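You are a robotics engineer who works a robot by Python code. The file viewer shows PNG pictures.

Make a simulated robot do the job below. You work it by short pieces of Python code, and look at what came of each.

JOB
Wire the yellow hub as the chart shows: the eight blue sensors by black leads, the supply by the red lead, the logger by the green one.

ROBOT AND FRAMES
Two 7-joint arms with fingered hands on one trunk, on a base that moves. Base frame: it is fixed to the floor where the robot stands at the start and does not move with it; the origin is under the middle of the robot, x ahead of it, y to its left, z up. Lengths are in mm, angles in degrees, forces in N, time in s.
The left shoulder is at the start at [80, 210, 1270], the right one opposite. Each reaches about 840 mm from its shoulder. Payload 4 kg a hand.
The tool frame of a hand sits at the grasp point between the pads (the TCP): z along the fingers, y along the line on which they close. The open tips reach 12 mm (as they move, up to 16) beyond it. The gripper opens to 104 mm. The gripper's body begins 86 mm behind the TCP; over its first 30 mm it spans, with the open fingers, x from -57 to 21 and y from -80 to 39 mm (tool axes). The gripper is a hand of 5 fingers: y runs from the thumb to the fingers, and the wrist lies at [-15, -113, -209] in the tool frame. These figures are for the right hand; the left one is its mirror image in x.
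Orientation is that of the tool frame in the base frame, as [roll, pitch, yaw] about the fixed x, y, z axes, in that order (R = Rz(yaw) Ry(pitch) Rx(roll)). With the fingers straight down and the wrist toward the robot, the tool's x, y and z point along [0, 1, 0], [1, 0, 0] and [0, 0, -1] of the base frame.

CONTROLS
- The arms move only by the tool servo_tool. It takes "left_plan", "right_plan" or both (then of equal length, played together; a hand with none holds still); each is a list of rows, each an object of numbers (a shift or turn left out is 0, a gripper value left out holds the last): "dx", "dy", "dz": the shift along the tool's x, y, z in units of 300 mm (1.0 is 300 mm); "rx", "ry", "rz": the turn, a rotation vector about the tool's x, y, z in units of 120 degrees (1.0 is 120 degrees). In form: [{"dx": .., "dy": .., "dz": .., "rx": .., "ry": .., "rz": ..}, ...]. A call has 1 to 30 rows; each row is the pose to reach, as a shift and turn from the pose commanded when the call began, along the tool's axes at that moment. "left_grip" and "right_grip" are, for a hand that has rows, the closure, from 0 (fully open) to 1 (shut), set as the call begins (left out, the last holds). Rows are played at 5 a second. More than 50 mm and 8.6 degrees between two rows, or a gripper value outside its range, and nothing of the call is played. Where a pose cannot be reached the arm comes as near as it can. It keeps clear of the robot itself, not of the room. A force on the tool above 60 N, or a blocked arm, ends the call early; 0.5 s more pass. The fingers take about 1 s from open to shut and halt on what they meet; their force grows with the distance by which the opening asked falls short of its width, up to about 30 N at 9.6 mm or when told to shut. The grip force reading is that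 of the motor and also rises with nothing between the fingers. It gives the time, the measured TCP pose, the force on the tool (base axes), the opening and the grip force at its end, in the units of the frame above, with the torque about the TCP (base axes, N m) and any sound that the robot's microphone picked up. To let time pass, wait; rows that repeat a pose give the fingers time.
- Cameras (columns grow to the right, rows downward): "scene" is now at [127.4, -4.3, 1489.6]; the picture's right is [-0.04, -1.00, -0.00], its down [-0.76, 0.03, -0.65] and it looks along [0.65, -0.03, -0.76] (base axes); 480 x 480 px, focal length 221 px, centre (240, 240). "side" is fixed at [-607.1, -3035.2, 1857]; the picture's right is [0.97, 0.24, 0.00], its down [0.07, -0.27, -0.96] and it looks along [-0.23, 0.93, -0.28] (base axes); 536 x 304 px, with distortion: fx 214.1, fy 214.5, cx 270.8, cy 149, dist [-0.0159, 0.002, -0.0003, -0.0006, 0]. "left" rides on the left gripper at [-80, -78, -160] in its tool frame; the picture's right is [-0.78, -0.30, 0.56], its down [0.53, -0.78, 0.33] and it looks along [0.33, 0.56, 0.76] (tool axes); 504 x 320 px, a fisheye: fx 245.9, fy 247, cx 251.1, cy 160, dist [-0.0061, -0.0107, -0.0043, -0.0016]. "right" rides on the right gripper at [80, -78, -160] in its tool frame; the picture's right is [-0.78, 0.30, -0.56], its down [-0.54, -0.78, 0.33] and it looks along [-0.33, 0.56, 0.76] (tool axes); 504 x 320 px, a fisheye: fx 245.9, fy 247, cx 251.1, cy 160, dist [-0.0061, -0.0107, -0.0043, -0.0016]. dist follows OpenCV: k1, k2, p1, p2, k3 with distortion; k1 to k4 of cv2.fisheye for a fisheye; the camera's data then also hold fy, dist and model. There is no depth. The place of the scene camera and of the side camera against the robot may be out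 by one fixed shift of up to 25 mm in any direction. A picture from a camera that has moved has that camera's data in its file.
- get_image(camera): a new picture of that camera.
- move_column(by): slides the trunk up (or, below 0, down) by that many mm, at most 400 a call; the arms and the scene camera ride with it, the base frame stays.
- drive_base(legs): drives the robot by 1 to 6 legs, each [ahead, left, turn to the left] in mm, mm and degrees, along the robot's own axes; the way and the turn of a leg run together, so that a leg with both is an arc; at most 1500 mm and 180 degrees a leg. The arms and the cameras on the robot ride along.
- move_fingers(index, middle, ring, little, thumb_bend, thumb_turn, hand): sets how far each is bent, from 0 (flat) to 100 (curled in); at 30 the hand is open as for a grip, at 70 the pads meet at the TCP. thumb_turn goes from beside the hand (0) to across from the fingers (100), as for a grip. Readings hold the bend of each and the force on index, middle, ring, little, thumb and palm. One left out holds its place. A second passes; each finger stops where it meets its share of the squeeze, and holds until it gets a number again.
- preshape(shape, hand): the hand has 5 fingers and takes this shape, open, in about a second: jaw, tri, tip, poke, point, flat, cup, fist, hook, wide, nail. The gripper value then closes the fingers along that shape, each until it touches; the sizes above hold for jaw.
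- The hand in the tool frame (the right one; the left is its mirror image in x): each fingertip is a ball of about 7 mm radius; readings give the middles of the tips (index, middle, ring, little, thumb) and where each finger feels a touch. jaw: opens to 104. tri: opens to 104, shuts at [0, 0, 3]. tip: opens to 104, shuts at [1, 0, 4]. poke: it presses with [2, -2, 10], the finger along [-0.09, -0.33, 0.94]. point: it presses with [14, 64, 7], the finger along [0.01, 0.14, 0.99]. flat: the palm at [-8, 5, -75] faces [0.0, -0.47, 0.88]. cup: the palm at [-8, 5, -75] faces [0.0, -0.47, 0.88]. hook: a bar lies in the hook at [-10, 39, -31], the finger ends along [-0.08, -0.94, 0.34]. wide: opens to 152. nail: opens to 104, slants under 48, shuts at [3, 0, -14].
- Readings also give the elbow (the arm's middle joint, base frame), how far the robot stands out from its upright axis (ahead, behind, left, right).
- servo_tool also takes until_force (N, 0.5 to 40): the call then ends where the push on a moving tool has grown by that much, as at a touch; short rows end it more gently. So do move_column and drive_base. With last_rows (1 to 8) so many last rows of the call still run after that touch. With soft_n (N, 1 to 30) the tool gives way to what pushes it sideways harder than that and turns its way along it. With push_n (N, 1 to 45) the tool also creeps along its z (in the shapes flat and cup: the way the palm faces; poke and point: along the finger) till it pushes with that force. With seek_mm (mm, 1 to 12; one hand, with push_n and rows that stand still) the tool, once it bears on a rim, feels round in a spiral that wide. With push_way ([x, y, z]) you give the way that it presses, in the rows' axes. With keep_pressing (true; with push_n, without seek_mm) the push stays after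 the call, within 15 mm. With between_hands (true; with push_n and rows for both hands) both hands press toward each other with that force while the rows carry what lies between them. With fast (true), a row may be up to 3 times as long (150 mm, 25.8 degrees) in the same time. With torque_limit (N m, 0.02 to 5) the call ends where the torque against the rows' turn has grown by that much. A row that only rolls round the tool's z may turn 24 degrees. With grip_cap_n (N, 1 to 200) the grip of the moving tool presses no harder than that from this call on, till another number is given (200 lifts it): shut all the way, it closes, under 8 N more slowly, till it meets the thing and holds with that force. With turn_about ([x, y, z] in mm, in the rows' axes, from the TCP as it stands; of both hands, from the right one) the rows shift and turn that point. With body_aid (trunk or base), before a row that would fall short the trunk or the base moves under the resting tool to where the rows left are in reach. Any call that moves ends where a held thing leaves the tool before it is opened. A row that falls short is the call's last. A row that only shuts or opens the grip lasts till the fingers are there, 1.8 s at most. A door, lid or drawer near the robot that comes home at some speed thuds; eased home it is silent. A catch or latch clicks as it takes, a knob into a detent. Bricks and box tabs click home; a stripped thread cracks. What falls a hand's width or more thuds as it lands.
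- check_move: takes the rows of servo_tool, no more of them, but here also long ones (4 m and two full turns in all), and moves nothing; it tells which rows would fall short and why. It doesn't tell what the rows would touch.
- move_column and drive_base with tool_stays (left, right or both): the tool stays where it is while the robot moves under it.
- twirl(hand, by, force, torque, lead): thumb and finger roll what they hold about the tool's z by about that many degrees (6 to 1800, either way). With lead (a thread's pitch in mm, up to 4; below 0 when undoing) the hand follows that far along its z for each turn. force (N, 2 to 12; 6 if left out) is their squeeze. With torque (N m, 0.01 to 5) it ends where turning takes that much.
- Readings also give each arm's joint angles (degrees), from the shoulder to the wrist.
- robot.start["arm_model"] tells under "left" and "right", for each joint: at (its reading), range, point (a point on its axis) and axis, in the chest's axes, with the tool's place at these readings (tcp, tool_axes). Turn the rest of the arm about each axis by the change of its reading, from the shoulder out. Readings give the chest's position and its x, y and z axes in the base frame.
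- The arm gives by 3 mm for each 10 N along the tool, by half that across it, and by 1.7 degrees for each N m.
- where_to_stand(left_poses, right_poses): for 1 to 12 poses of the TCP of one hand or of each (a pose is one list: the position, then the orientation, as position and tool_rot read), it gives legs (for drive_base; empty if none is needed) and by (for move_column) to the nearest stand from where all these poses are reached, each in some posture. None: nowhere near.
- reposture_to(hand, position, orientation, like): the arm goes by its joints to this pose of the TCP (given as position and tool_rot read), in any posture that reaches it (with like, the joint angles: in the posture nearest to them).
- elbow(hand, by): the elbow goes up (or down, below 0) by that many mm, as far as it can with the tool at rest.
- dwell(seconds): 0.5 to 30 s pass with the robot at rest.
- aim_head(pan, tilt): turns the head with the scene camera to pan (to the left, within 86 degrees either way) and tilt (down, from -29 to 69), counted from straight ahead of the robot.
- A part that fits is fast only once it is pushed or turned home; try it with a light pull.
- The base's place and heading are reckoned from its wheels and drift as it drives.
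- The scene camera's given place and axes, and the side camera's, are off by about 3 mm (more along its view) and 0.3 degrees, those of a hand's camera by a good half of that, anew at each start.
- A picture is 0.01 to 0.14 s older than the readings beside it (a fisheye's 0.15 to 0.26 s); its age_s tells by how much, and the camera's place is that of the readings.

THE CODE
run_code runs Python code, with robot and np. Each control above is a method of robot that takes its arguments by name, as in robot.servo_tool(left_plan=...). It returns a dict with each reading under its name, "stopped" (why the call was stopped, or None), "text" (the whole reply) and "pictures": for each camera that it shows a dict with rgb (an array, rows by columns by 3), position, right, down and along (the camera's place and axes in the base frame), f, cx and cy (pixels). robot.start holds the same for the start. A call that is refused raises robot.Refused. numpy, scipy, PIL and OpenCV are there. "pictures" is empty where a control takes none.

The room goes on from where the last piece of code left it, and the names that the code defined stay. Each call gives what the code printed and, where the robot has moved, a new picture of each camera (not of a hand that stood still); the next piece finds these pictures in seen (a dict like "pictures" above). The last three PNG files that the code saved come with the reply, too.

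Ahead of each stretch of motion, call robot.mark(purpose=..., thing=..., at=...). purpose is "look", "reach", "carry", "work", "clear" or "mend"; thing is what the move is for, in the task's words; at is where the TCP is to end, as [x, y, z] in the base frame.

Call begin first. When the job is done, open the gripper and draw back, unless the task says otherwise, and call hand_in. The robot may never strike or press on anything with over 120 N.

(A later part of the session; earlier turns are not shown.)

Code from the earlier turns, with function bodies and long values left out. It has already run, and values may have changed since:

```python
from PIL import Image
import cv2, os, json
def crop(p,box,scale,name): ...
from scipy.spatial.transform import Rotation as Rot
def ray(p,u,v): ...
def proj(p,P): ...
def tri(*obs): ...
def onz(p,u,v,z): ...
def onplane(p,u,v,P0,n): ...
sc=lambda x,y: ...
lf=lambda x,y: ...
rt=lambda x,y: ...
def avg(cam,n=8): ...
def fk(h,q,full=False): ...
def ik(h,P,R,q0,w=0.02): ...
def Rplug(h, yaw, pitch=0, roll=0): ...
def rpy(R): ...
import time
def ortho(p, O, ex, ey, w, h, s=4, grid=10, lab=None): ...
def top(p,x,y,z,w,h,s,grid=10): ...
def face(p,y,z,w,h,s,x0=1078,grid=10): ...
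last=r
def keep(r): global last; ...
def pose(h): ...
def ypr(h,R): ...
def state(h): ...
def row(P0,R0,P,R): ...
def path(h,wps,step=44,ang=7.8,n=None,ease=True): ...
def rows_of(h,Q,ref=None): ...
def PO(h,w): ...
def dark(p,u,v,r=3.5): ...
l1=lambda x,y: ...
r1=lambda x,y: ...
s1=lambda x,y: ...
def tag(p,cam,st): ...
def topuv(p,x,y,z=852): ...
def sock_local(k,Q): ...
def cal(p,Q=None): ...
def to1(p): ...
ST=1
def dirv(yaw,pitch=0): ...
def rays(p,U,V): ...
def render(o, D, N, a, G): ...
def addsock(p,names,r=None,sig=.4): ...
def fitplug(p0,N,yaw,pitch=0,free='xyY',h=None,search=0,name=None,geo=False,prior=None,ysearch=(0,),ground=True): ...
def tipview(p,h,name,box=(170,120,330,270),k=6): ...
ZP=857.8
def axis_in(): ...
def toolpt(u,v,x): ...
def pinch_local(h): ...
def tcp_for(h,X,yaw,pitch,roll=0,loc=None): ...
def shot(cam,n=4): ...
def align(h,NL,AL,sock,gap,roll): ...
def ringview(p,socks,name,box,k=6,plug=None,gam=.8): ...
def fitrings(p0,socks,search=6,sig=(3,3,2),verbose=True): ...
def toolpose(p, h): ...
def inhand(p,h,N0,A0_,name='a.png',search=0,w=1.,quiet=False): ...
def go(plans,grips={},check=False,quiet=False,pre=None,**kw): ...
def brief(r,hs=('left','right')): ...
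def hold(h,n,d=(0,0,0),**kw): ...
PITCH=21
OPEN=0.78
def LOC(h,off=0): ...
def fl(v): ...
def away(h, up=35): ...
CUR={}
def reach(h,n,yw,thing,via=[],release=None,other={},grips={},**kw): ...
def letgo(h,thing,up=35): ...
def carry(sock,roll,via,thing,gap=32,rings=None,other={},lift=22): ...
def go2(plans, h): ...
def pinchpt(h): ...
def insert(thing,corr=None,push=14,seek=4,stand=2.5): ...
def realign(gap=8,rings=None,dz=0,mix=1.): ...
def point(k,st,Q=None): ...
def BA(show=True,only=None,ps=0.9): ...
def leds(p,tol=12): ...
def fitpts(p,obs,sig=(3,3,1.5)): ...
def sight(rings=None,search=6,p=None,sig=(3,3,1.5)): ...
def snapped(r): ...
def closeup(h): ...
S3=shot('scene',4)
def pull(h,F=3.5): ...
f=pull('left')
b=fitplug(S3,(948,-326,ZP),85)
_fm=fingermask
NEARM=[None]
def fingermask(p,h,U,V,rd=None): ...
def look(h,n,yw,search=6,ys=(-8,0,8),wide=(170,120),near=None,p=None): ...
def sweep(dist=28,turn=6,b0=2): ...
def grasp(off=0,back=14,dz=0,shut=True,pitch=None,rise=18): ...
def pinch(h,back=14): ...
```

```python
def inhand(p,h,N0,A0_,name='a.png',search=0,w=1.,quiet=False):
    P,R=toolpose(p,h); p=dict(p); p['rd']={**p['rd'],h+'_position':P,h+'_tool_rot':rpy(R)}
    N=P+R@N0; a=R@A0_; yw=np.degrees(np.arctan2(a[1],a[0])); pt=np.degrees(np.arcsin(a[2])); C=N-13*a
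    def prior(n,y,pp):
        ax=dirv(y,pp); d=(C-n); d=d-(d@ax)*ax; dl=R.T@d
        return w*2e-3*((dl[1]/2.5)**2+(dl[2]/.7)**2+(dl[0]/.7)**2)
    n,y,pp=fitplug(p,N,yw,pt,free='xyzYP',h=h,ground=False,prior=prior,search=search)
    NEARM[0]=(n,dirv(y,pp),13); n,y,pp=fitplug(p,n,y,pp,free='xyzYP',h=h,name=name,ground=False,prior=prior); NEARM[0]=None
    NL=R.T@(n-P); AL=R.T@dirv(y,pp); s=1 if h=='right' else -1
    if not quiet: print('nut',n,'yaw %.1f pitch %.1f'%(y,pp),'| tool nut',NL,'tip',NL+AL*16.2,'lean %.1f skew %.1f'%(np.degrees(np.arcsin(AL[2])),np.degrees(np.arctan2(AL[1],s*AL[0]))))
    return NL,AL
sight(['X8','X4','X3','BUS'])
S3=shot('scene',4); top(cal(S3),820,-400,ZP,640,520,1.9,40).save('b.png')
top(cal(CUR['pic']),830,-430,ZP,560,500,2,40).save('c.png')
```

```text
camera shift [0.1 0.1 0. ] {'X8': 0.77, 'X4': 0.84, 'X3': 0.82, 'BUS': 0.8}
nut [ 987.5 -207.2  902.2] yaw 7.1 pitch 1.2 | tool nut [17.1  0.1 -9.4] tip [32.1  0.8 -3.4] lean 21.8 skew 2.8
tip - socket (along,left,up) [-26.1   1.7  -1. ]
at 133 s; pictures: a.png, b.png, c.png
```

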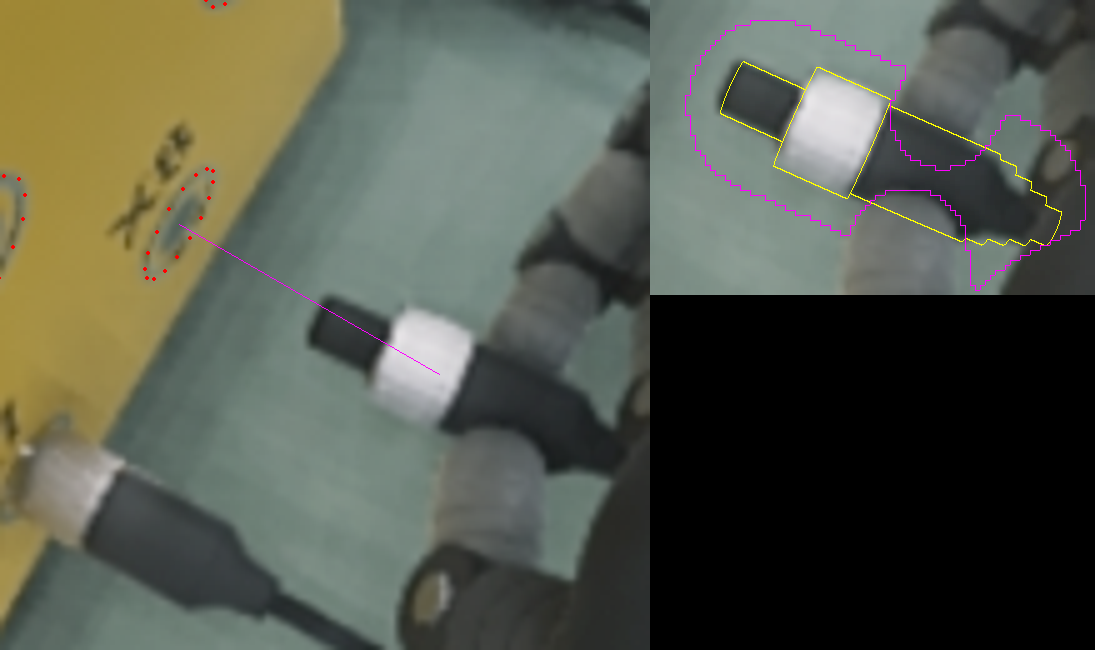

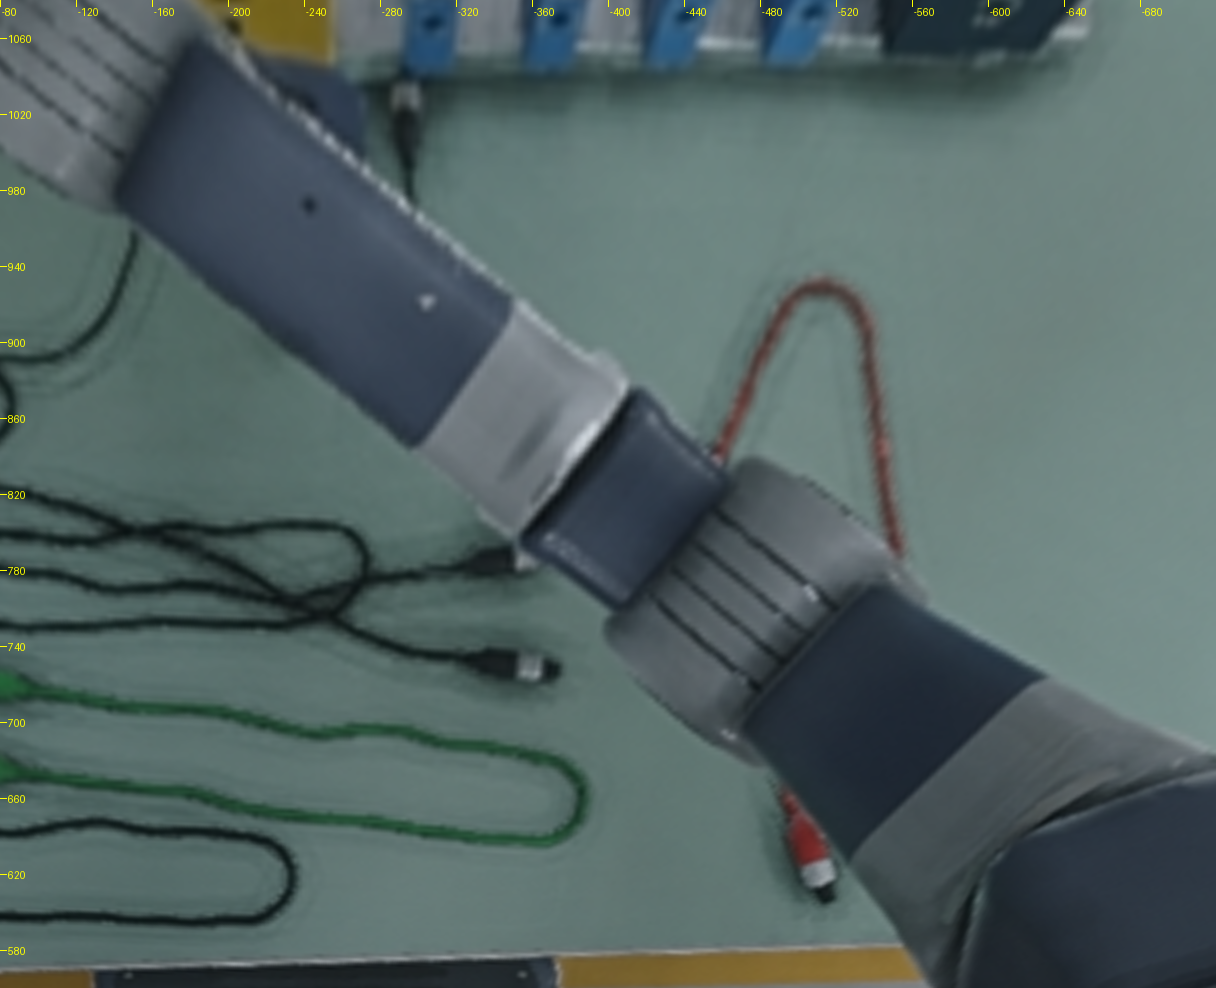

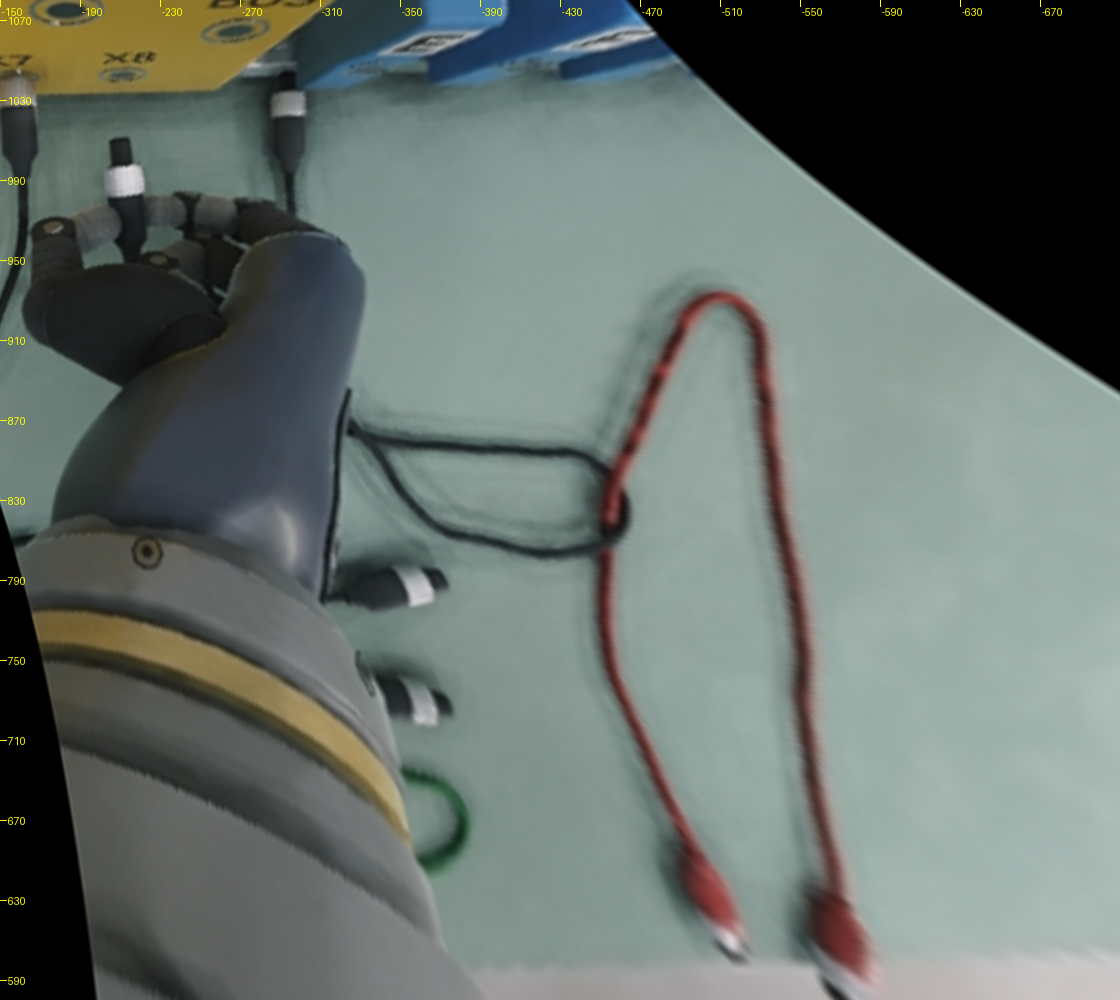

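```python
def enter(thing,dz=0.4,dy=0.,mix=1.,depth=6,force=5):
    h,sock,q=CUR['h'],CUR['sock'],CUR['pic']; ax=axis_in(); ey=np.cross([0,0,1],ax)
    AL=mix*CUR['AL2']+(1-mix)*CUR['AL']; AL/=np.linalg.norm(AL); tip=CUR['NL2']+16.2*CUR['AL2']
    w=align(h,tip-16.2*AL,AL,sock,0,CUR['roll']); Pc,Rc=toolpose(q,h); P0,R0=pose(h)
    # move by the difference measured in the picture
    R1=Rplug(h,*w[3:])@Rc.T@R0; P1=P0+w[:3]-Pc+ey*dy+(0,0,dz); L=-CUR['err'][0]
    CUR['tipL']=tip; CUR['home']=P1+R1@tip
    robot.mark(purpose='work',thing=thing,at=fl(P1+10*ax))
    rv=Rot.from_matrix(R1@R0.T).as_rotvec(); n=max(2,int(np.ceil(np.degrees(np.linalg.norm(rv))/4)),int(np.ceil((L-3)/8)))
    g=min(3,L-.5); rows=[]
    for i in range(1,n+1):
        f=min(1,i/(n-1)) if n>2 else i/n; s=L+(g-L)*i/n
        rows.append(row(P0,R0,P0+(P1-L*ax-P0)*f+(L-s)*ax,Rot.from_rotvec(rv*f).as_matrix()@R0))
    rows+=[row(P0,R0,P1+s*ax,R1) for s in np.arange(-g+1.5,depth+.1,1.5)]
    r=keep(robot.servo_tool(**{h+'_plan':rows},until_force=force)); brief(r,[h]); return sunk()
def sunk():
    h=CUR['h']; P,R=pose(h); ax=axis_in(); d=P+R@CUR['tipL']-CUR['home']; d=np.array([d@ax,d@np.cross([0,0,1],ax),d[2]]); print('nose at (depth,left,up)',d); return d[0]
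def press(n=8,F=17,d=(0,0,0)):
    h=CUR['h']; r=hold(h,n,d=d,push_n=F,way=axis_in()); sunk(); s=snapped(r)
    if s: CUR['pull']=pull(h)
    return s
def plug_in(thing,**kw):
    d=enter(thing,**kw); CUR['pull']=0
    if d>2.5:
        if not press() : press(5,20)
    closeup(CUR['h']); return CUR['pull']>1.5
plug_in('plug into hub port X8')
```

```text
R t 135.6 [1005.4 -202.5  889.6    4.1   22.8   18.8] F [1.0, 0.3, -0.7] w 7.9 ff [26.6, 0.1, 0.1, 0.0, 25.6, 0.1] q [-20  45 -37  59  -2 -98 144] elb [ 728 -402 1049]
  > right_touch: [[4.2, 7.1, -14.4], -, -, -, [2.7, -7.4, -15.4]]
  > stopped in row 9 (right hand): the force on the tool changed by as much as was asked; the commanded pose now lies on the row's line, as far along as the tool got
nose at (depth,left,up) [ 5.1  0.4 -0.2]
R t 137.4 [1009.7 -202.9  887.7    3.9   22.4   18.7] F [-17.0, -2.3, -0.7] w 8.3 ff [28.3, 0.0, 0.1, 0.0, 26.6, 0.0] q [-21  47 -36  56  -1 -97 144] elb [ 732 -396 1052]
  > right_mean force: [-12.26, -2.48, -0.42]
  > right_touch: [[4.0, 6.8, -13.7], -, -, -, [1.0, -7.3, -15.7]]
nose at (depth,left,up) [ 9.4 -0.1 -2.2]
R t 138.7 [1010.2 -203.1  887.5    3.9   22.4   18.7] F [-18.9, -2.1, 0.1] w 8.4 ff [28.3, 0.0, 0.0, 0.0, 27.4, 0.0] q [-21  47 -36  56  -1 -97 144] elb [ 732 -396 1052]
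  > right_mean force: [-17.85, -3.02, -0.64]
  > right_touch: [[4.1, 7.1, -14.8], -, -, -, [1.6, -8.0, -16.1]]
nose at (depth,left,up) [ 9.9 -0.3 -2.4]
at 139 s; pictures: scene, right, side, a.png
```

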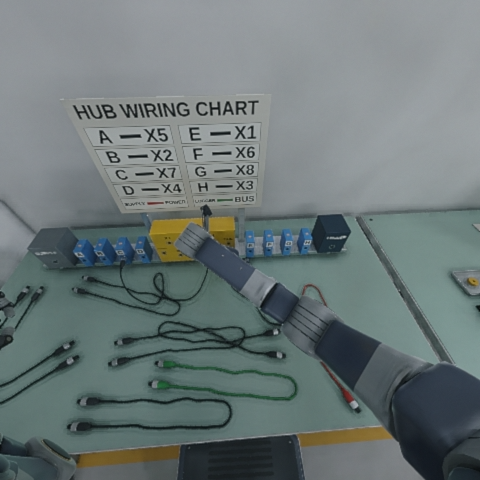

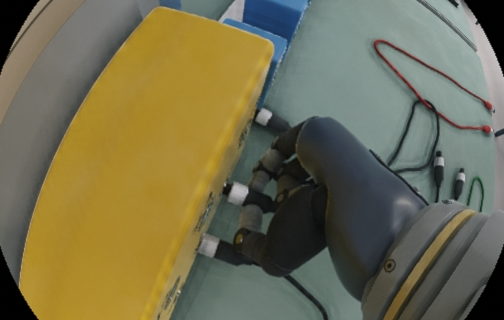

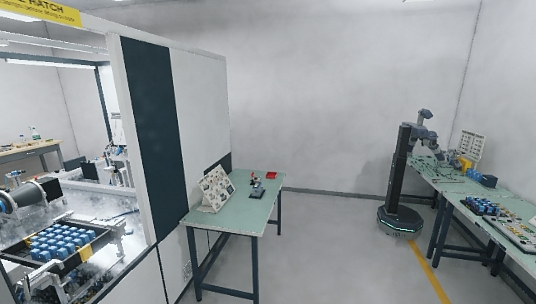

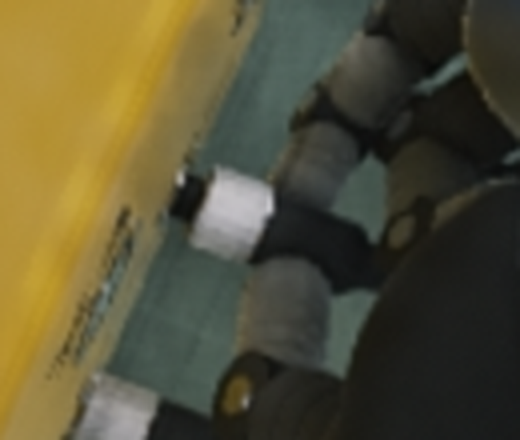

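```python
sight(['X4','X3','BUS','X2'])
q=CUR['pic']; P,R=toolpose(q,'right'); ax=axis_in(); ey=np.cross([0,0,1],ax)
for nm,X in(('nut',P+R@CUR['NL2']),('pinch',P+R@(CUR['NL2']-14*CUR['AL2']))): d=X-point('X8',1); print(nm,d@ax,d@ey,d[2])
ringview(q,['X8'],'c.png',(205,155,285,225),k=12)
```

```text
camera shift [ 1.2 -1.7  0.2] {'X4': 0.51, 'X3': 0.63, 'BUS': 0.25}
nut [1015.9 -208.4  898.9] yaw 3.5 pitch -28.9 | tool nut [10.   1.5 -8.9] tip [20.2  4.1  3.3] lean 49.3 skew 14.3
tip - socket (along,left,up) [  0.3  -1.3 -12.5]
nut -13.84434956802722 -1.7680229370709424 -4.684259208186859
pinch -26.09161502137585 -2.2086391269053824 2.088911018593876
at 143 s; pictures: a.png, c.png
```

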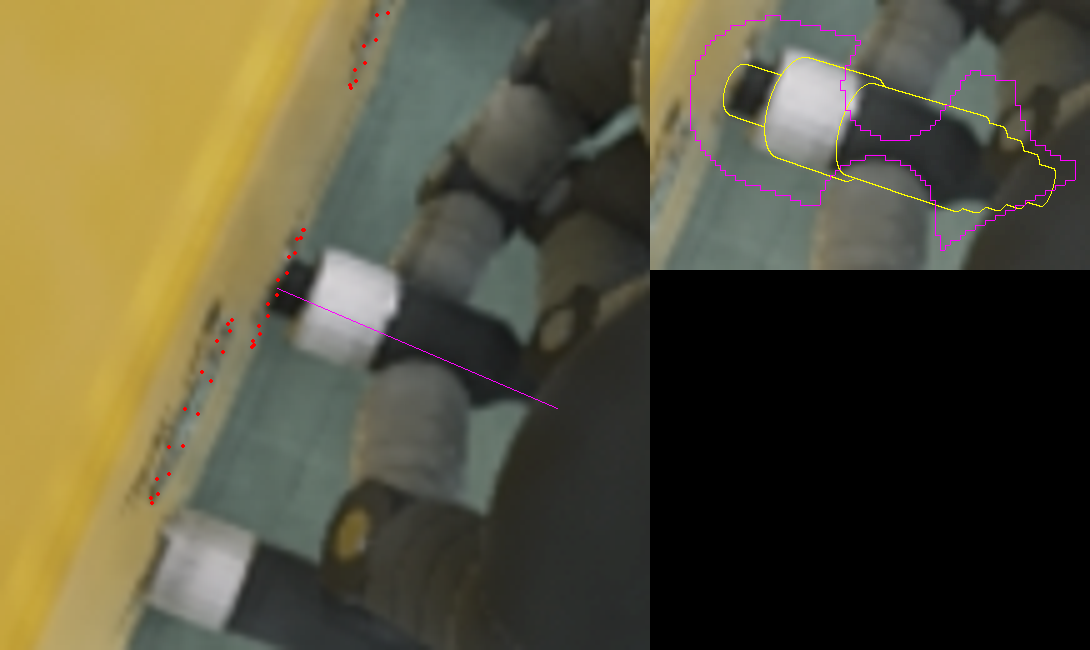

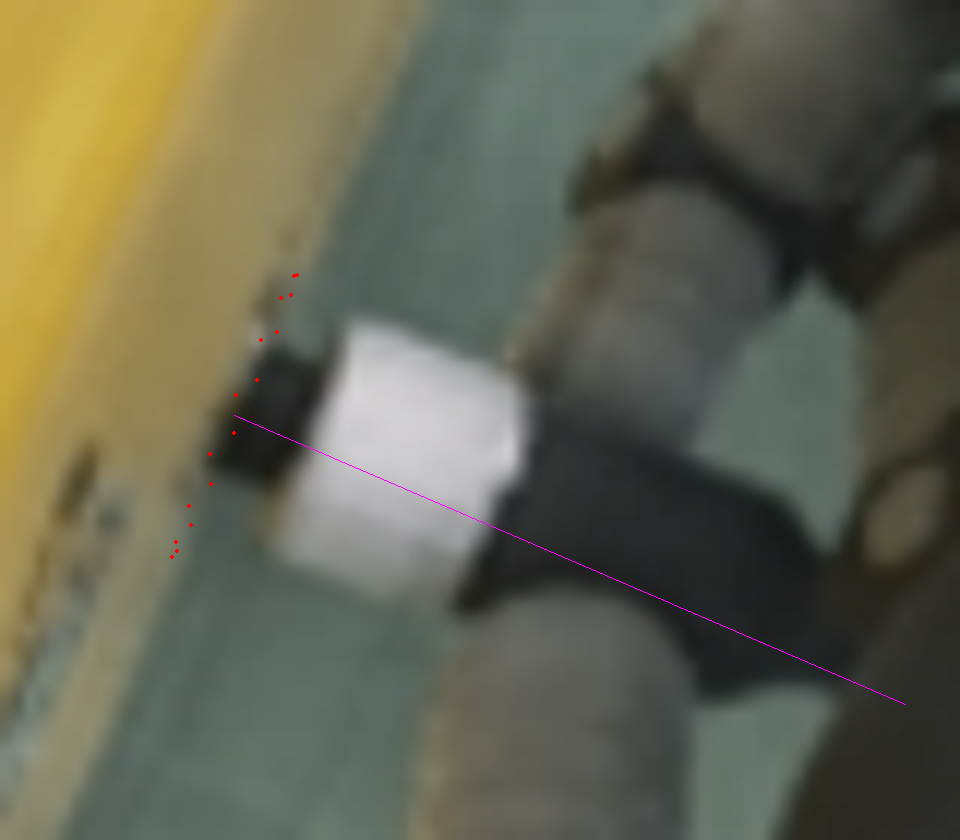

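```python
print(last['right_wrist_torque'])
CUR['pull']=0
press(8,24,d=[ey*1+(0,0,.3),ey*2+(0,0,.6)]); closeup('right')
```

```text
[0.07, -0.22, -0.18]
R t 147.8 [1015.  -202.9  888.8    3.7   22.3   18.6] F [-21.9, -5.9, 0.4] w 8.6 ff [31.4, 0.0, 0.1, 0.0, 27.8, 0.0] q [-21  48 -36  54  -1 -96 144] elb [ 733 -393 1059]
  > right_mean force: [-19.63, -5.48, -0.24]
  > right_touch: [[4.9, 6.5, -13.5], -, -, -, [1.0, -7.2, -17.3]]
  > heard: snap
nose at (depth,left,up) [14.8 -0.3 -1.2]
R t 148.9 [1012.2 -202.3  889.6    3.9   22.5   18.7] F [-1.0, -3.3, -1.4] w 7.9 ff [29.6, 0.0, 0.0, 0.0, 26.0, 0.0] q [-21  47 -36  56  -2 -97 144] elb [ 734 -393 1048]
  > right_mean force: [-1.76, -3.54, -2.18]
  > right_touch: [[3.4, 6.9, -14.0], -, -, -, [2.5, -8.1, -15.6]]
pull -1.8 N, gave 2.8 mm of 13.0
at 149 s; pictures: scene, right, side, a.png
```

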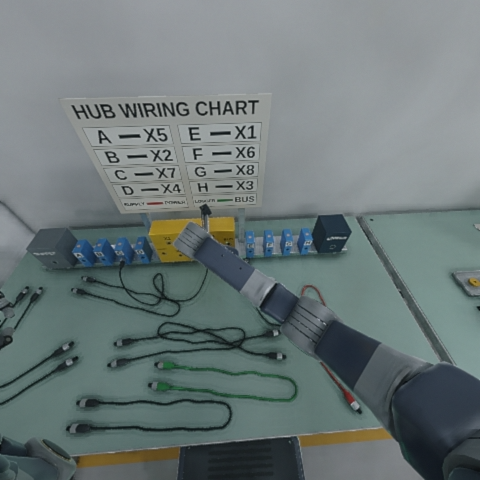

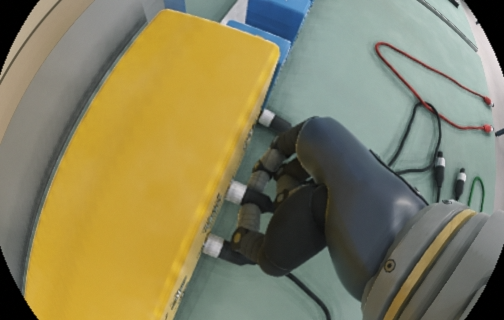

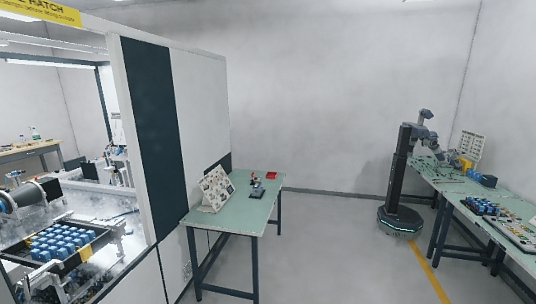

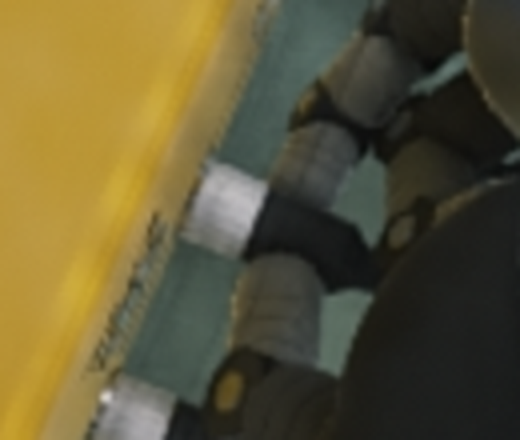

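```python
def pull(h,F=3.5):
    ax=axis_in(); Fv=np.array(last[h+'_ft_force']); f0=Fv@ax; d=float(np.clip((F-f0)/1.55,1.5,19)); Pc=pinchpt(h); side=(Fv-f0*ax)*.3
    r=hold(h,5,d=[side*.5-ax*d*.4,side-ax*d*.8,side-ax*d]); f=np.array(r[h+'_mean force'])@ax
    print('pull %.1f N, gave %.1f mm of %.1f'%(f,(Pc-pinchpt(h))@ax,d)); return f
pull('right')
look('right',(1028,-294),0,search=3)
S3=shot('scene',4); top(cal(S3),820,-400,ZP,640,520,1.6,40).save('b.png')
```

```text
R t 153.6 [1011.8 -202.3  890.1    4.    22.7   18.8] F [5.5, -2.2, -1.4] w 7.3 ff [29.5, 0.0, 0.1, 0.0, 26.9, 0.0] q [-21  46 -36  57  -2 -98 144] elb [ 730 -395 1054]
  > right_mean force: [5.76, -1.88, -0.84]
  > right_touch: [[3.7, 7.3, -12.8], -, -, -, [2.7, -8.5, -16.5]]
pull 5.7 N, gave 0.4 mm of 3.0
plug (array([1026. , -290.9,  857.8]), -17.714652219096656, 0.0)
at 155 s; pictures: scene, side, a.png, b.png
```

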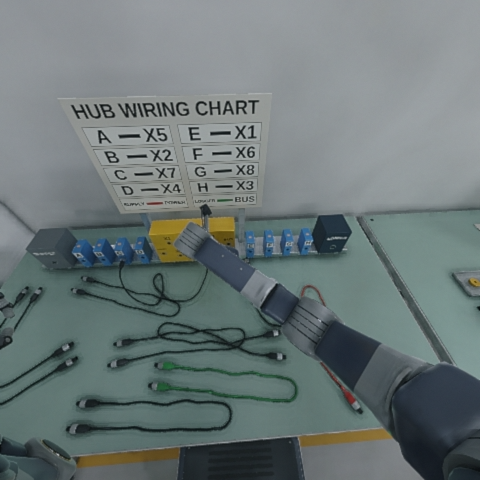

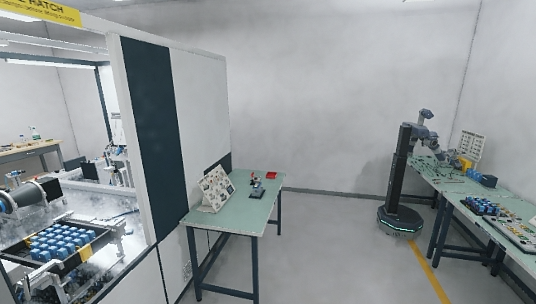

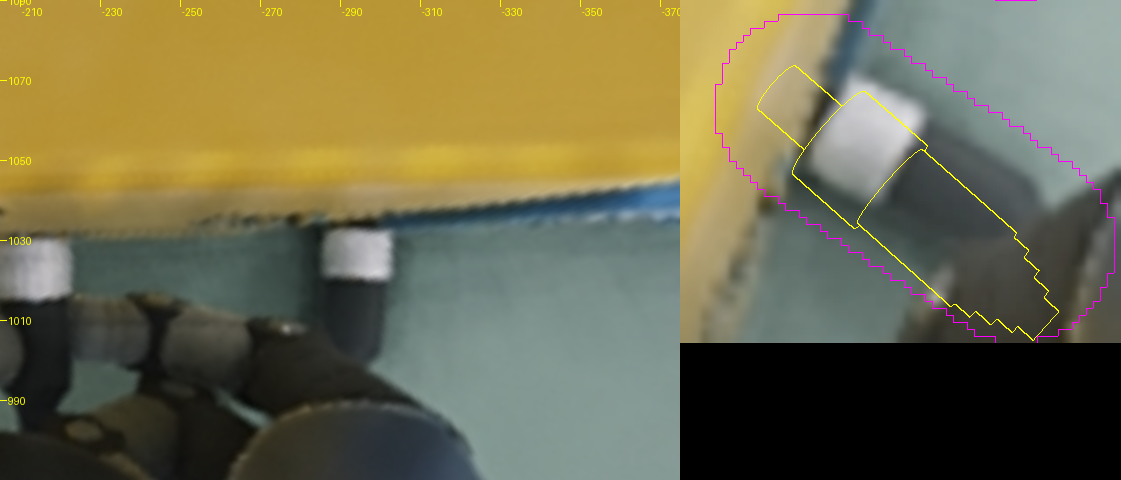

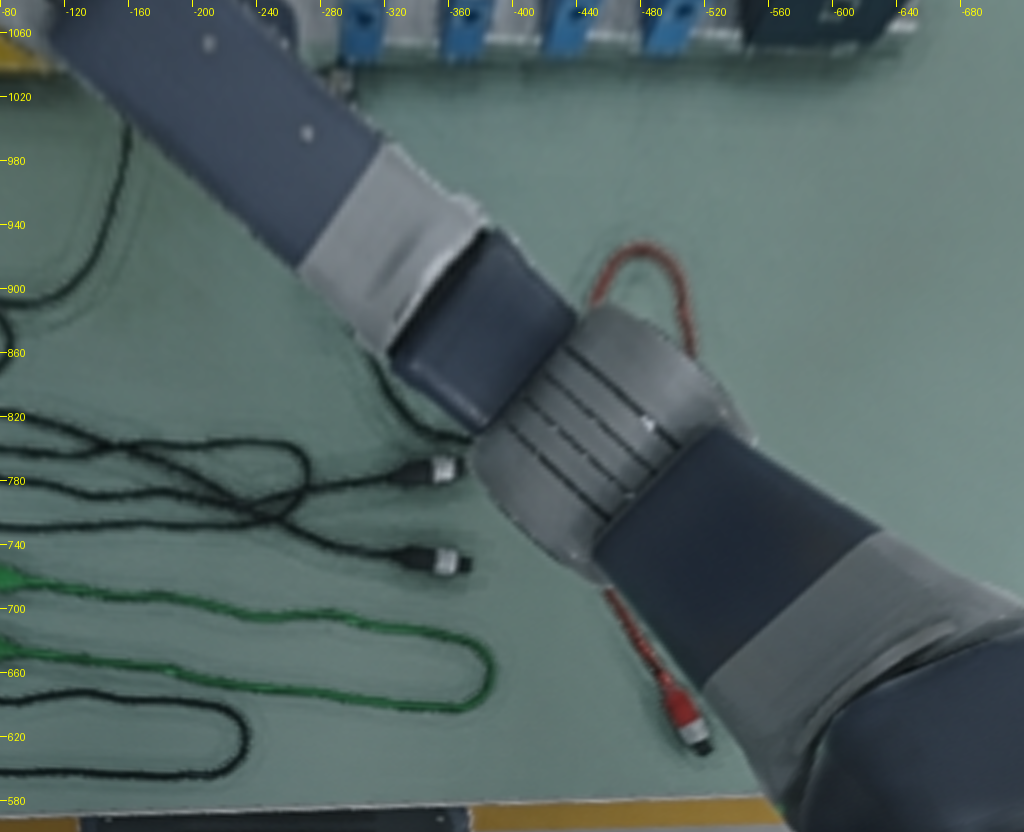

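```python
n=np.array([1026.5,-294,ZP]); h='right'
hov=tcp_for(h,n-22*dirv(-2)+(0,0,32),13,PITCH,loc=LOC(h))
a=away(h,30); a[0]-=6
W=[a,hov+np.r_[-3,10,22,-2,0,4],hov]
if go({h:W},check=True):
    robot.mark(purpose='reach',thing='other plug of the black lead (for sensor G)',at=fl(hov-np.r_[0,0,32,0,0,0]))
    go({h:W},{h:OPEN},pre=(h,[axis_in()*3]*2),step=26)
    look(h,n,-2,search=3)
```

```text
R t 157.0 [1004.7 -292.4  875.2   13.4   21.3   -0.1] F [-1.1, 0.8, -0.5] w 23.0 ff [0.1, 0.0, 0.1, 0.0, 0.0, 0.1] q [ -10   39  -48   65  -14 -101  131] elb [ 713 -443 1031]
plug (array([1025.9, -291.4,  857.8]), -3.382714751664682, 0.0)
at 157 s; pictures: scene, right, side, a.png
```

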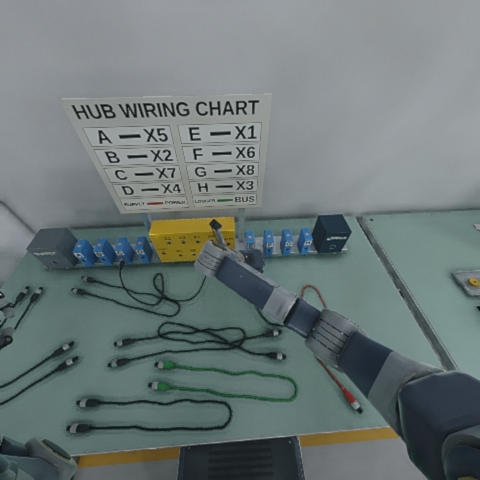

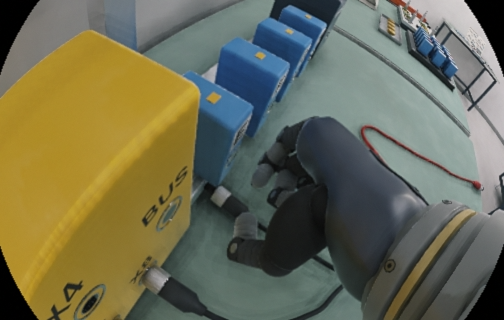

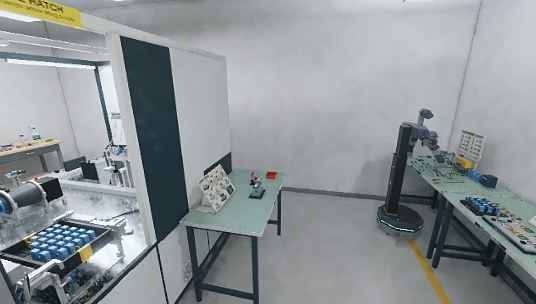

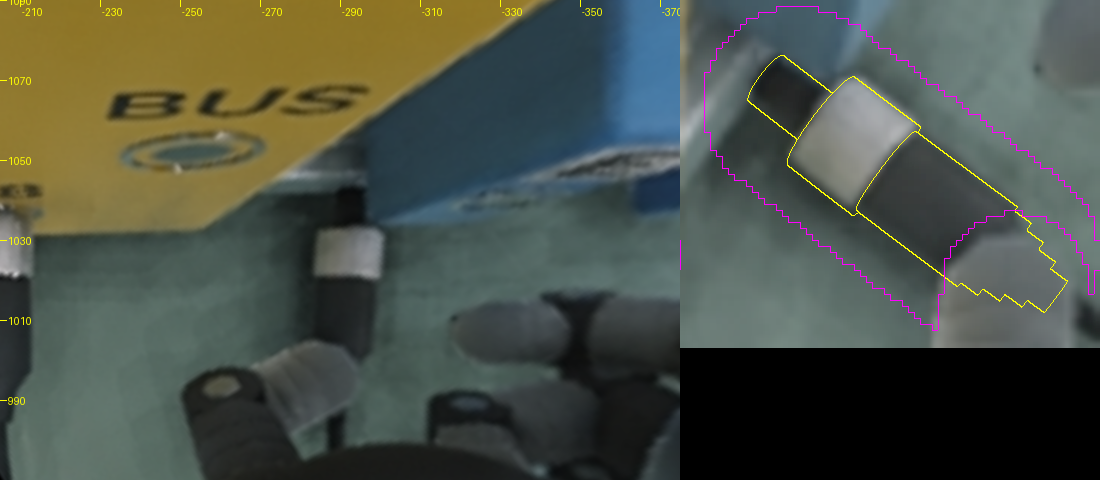

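```python
def grasp(off=0,back=14,dz=0,shut=True,pitch=None,rise=18,dyaw=0):
    h,n,yw,p=CUR['h'],CUR['n'],CUR['yw'],CUR['pic']; pitch=pitch or PITCH
    e=pose(h)[0]-toolpose(p,h)[0]; e[2]*=.5
    X=n-back*dirv(yw)+e; X[2]=857.4+e[2]+dz
    w=tcp_for(h,X,yw+dyaw,pitch,loc=LOC(h,off)); w1=w+np.r_[0,0,rise,0,0,0]
    if rise<10: w1=(w+state(h))/2+np.r_[0,0,rise,0,0,0]
    r=go({h:[w1,w]},step=16)
    if r['stopped'] or r[h+'_ft_force'][2]>8 or not shut: print('not shut'); closeup(h); return False
    return pinch(h,back)
def settled(h,n=4,tries=6):
    # pictures cost no motion: wait until two in a row agree round the fingers
    a=robot.get_image(camera=h)['pictures'][h]['rgb'].astype(float)
    for i in range(tries):
        time.sleep(.5); b=robot.get_image(camera=h)['pictures'][h]['rgb'].astype(float)
        d=np.abs(cv2.GaussianBlur(a-b,(0,0),1.2))[150:240,200:305].max(); a=b
        if d<16: break
    return shot(h,n)
def carry(sock,roll,via,thing,gap=28,rings=None,other={},first=(0,0,45),search=6):
    h=CUR['h']; s_=1 if h=='right' else -1
    AL=CUR['AL'].copy(); AL[1]*=.4; AL/=np.linalg.norm(AL); NL=CUR['NL']-14*CUR['AL']+14*AL
    w=align(h,NL,AL,sock,gap,roll); CUR.update(sock=sock,roll=roll)
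    W=[state(h)+np.r_[first,0,0,0]]+list(via)+[w+np.r_[-30*axis_in()+(0,0,10),0,0,0],w]
    plans={h:W,**other}
    if not go(plans,check=True): return False
    robot.mark(purpose='carry',thing=thing,at=fl(w[:3]+(gap+10)*axis_in()))
    r=go2(plans,h)
    if not r['stopped']: sight(rings,p=settled(h,6),search=search)
if grasp(back=17,dyaw=14):
    carry('G',10,[(965,-330,885,8,21,4)],'plug of the black lead to sensor G',first=(-24,0,8))
```

```text
R t 158.2 [1012.9 -291.2  843.7   10.2   21.2    0.4] F [-1.4, -0.7, 0.9] w 22.6 ff [0.5, 0.0, 0.0, 0.0, 0.7, 0.0] q [-13  40 -46  56 -13 -96 135] elb [ 715 -435 1033]
  > right_touch: [[-1.5, 16.2, -7.8], -, -, -, [-2.9, -22.7, -6.6]]
R t 160.5 [1012.5 -290.9  843.2   10.3   21.1    0.3] F [1.0, -1.0, 2.7] w 11.3 ff [6.6, 0.0, 0.1, 0.0, 4.7, 0.0] q [-13  40 -46  56 -13 -96 135] elb [ 714 -431 1032]
  > right_mean force: [0.77, -0.24, 2.79]
  > right_touch: [[2.2, 10.0, -12.1], -, -, -, [1.7, -8.1, -14.9]]
in hand: nut [17.9  1.6 -9. ] skew -13.7
R t 162.8 [ 977.3 -431.   888.9    7.2   21.9    9.9] F [-0.5, 0.1, -0.5] w 8.6 ff [13.4, 0.0, 0.1, 0.0, 13.3, 0.1] q [ 17  23 -43  90 -17 -98 113] elb [ 632 -504  990]
  > right_touch: [[3.1, 7.2, -13.4], -, -, -, [2.3, -7.7, -15.2]]
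camera shift [-0.4  1.4  0.3] ['lE', 'lF', 'lG', 'lH'] rms px 0.09
nut [ 991.1 -429.3  903.3] yaw 4.4 pitch 1.5 | tool nut [18.7 -0.2 -9.1] tip [33.9  0.5 -3.5] lean 20.1 skew 2.7
tip - socket (along,left,up) [-28.2   1.1   0.5]
at 163 s; pictures: scene, right, side, c.png, a.png
```

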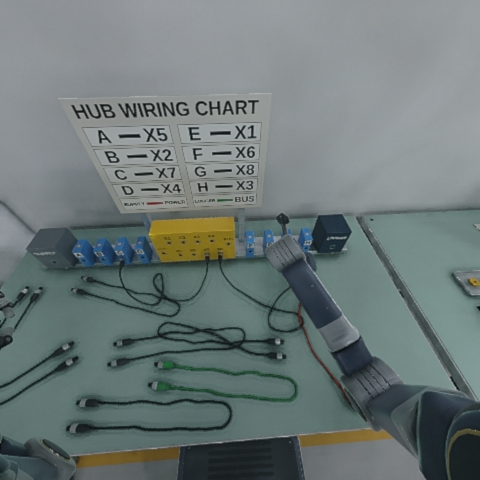

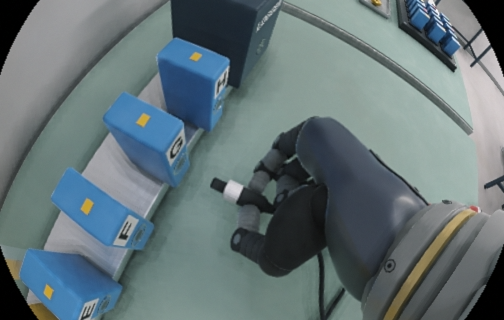

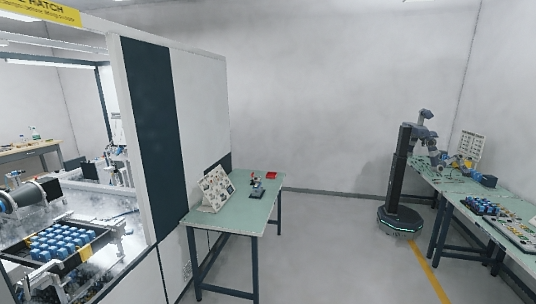

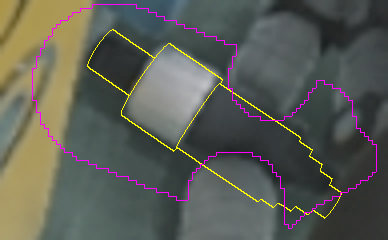

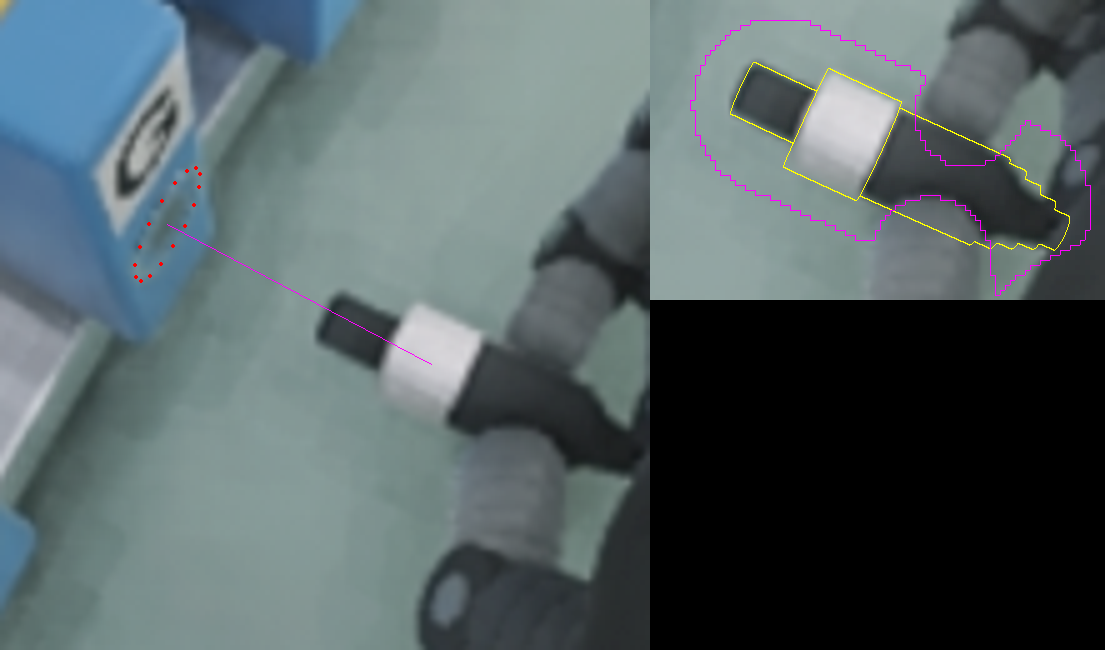

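```python
def plug_in(thing,**kw):
    d=enter(thing,**kw); CUR['pull']=0
    if d>2.5:
        if not press(8,23): 
            Fv=np.array(last[CUR['h']+'_ft_force']); ax=axis_in(); press(6,28,d=(Fv-(Fv@ax)*ax)*.25)
    closeup(CUR['h']); return CUR['pull']>1.5
ok=plug_in('plug into sensor G'); print(ok)
```

```text
R t 165.3 [1004.8 -429.6  887.9    3.7   20.3   10. ] F [-2.5, -0.7, -0.1] w 8.5 ff [20.9, 0.0, 0.0, 0.1, 19.9, 0.0] q [ 13  30 -40  81 -13 -99 117] elb [ 666 -503 1006]
  > right_touch: [[4.6, 7.2, -13.2], -, -, -, [1.9, -7.5, -14.8]]
  > stopped in row 9 (right hand): the force on the tool changed by as much as was asked; the commanded pose now lies on the row's line, as far along as the tool got
nose at (depth,left,up) [-0.3  0.2 -1.7]
False
at 165 s; pictures: scene, right, side, a.png
```

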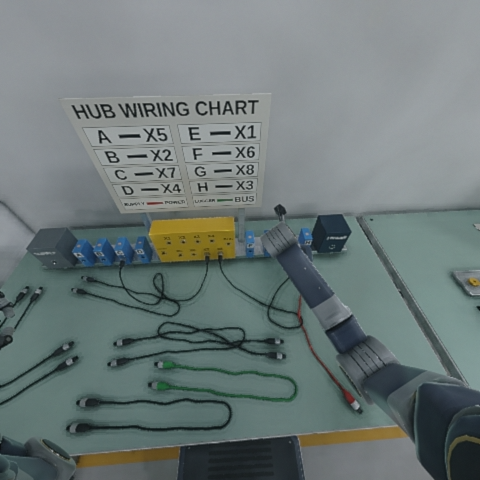

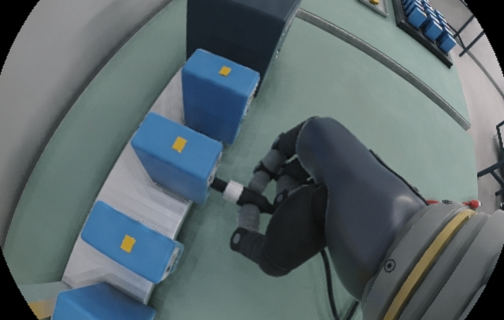

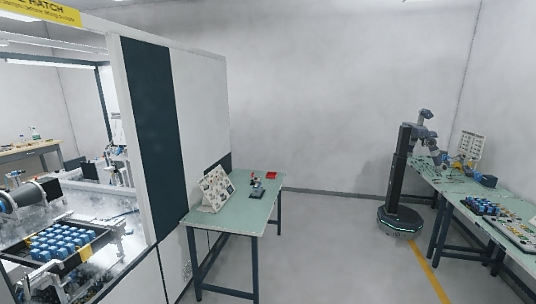

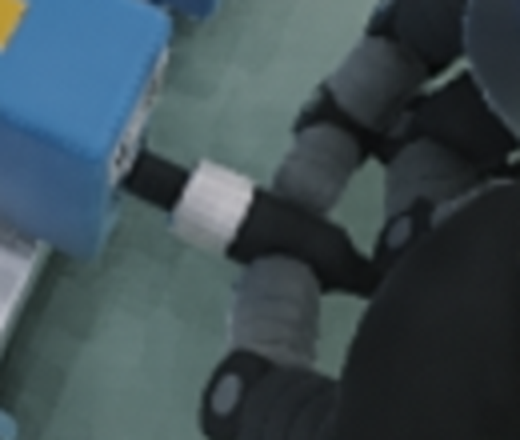

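```python
def where():
    h,sock=CUR['h'],CUR['sock']; p=shot(h,6)
    o=leds(p) if sock[0]!='X' and sock not in('BUS','POWER') else []
    q=fitpts(p,o) if len(o)>=2 else fitrings(p,CUR.get('rings') or [sock],search=3)
    P,R=toolpose(q,h); ax=axis_in(); ey=np.cross([0,0,1],ax); e=P+R@CUR['tipL']-point(sock,ST); print('rigid tip - socket',np.array([e@ax,e@ey,e[2]]))
    uv=proj(cal(q),point(sock,ST)); s=1 if h=='right' else -1; ringview(q,[sock],'a.png',(int(uv[0]-30+s*12),int(uv[1]-25),int(uv[0]+30+s*12),int(uv[1]+35)),k=10)
    return q
q=where()
```

```text
camera shift [ 0.1  0.1 -1.6] ['lF', 'lG', 'lH'] rms px 0.04
rigid tip - socket [ 0.1 -1.2 -1.3]
at 165 s; pictures: a.png
```

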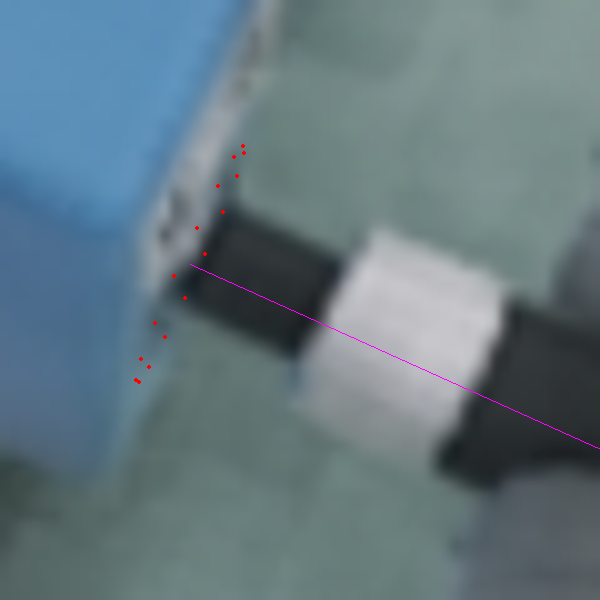

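```python
def nudge(dy,dz,back=2.0,depth=7,force=6):
    h=CUR['h']; ax=axis_in(); ey=np.cross([0,0,1],ax); c=ey*dy+np.array([0,0,dz])
    D=[c*.5-ax*back,c-ax*back]+[c+ax*s for s in np.arange(-back+1.5,depth,1.5)]
    hold(h,1,d=D,until_force=force); return sunk()
def finish(d):
    CUR['pull']=0
    if d>2.5:
        if not press(8,23): 
            Fv=np.array(last[CUR['h']+'_ft_force']); ax=axis_in(); press(6,28,d=(Fv-(Fv@ax)*ax)*.25)
    closeup(CUR['h']); return CUR['pull']>1.5
print(finish(nudge(1.0,1.7,back=3)))
```

```text
R t 167.2 [1006.2 -429.1  891.     3.5   20.1   10.1] F [-0.2, 0.1, 0.4] w 8.5 ff [18.7, 0.1, 0.0, 0.1, 17.5, 0.1] q [  12   31  -40   81  -13 -100  117] elb [ 666 -501 1005]
  > right_touch: [[5.6, 5.7, -12.3], -, -, -, [2.7, -7.4, -14.3]]
  > stopped in row 7 (right hand): the force on the tool changed by as much as was asked; the commanded pose now lies on the row's line, as far along as the tool got
nose at (depth,left,up) [1.1 0.5 1.2]
False
at 167 s; pictures: scene, side, a.png
```

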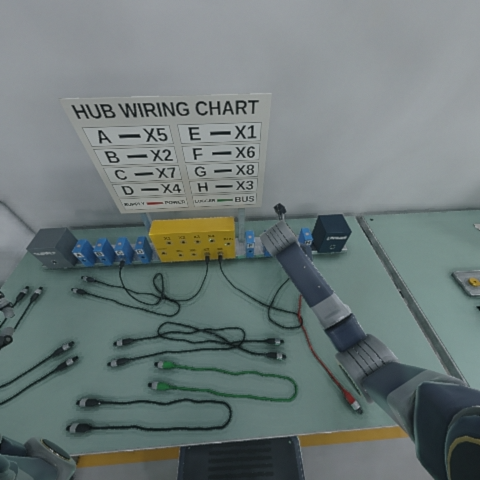

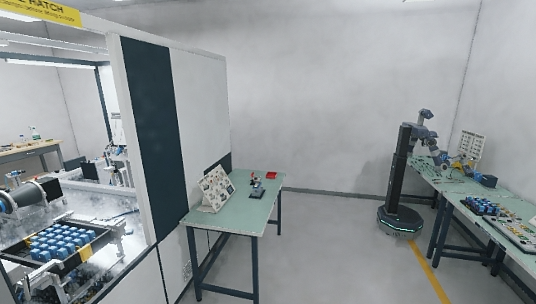

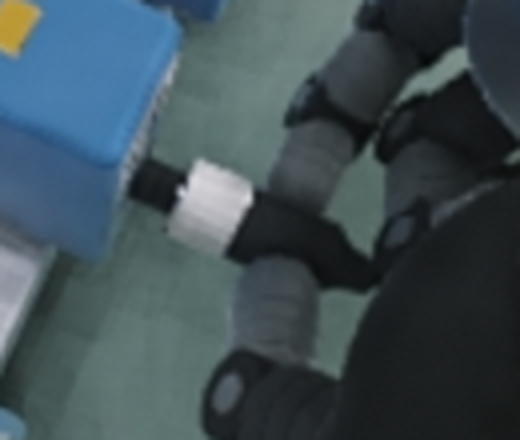

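```python
hold('right',5,push_n=9,way=axis_in()); d=sunk()
print(finish(d-1.5))
```

```text
R t 168.3 [1011.2 -426.1  889.6    4.    20.4    9.9] F [-6.7, -0.8, 0.2] w 8.6 ff [24.9, 0.1, 0.0, 0.0, 24.3, 0.0] q [ 12  31 -40  80 -13 -99 117] elb [ 673 -501 1005]
  > right_mean force: [-3.52, -0.12, 0.13]
  > right_touch: [[3.7, 6.2, -12.8], -, -, -, [2.0, -8.8, -15.2]]
nose at (depth,left,up) [6.1 3.7 0. ]
R t 170.2 [1019.8 -427.5  890.1    3.5   20.4    9.9] F [-20.7, -2.2, 1.4] w 8.8 ff [28.7, 0.0, 0.0, 0.0, 28.4, 0.0] q [ 11  33 -39  77 -12 -98 117] elb [ 678 -500 1011]
  > right_mean force: [-14.26, -0.87, 0.91]
  > right_touch: [[3.0, 7.2, -12.9], -, -, -, [-0.1, -8.1, -15.4]]
  > heard: snap
nose at (depth,left,up) [14.7  1.8  0.5]
R t 171.4 [1015.3 -427.2  889.9    4.1   20.6    9.8] F [6.9, -1.1, 0.4] w 8.1 ff [25.4, 0.0, 0.0, 0.0, 23.9, 0.1] q [ 11  32 -39  80 -13 -98 117] elb [ 672 -500 1008]
  > right_mean force: [4.56, -0.61, 0.64]
  > right_touch: [[3.7, 7.2, -12.6], -, -, -, [2.8, -8.7, -15.4]]
pull 4.5 N, gave 4.5 mm of 15.6
True
at 171 s; pictures: scene, right, side, a.png
```

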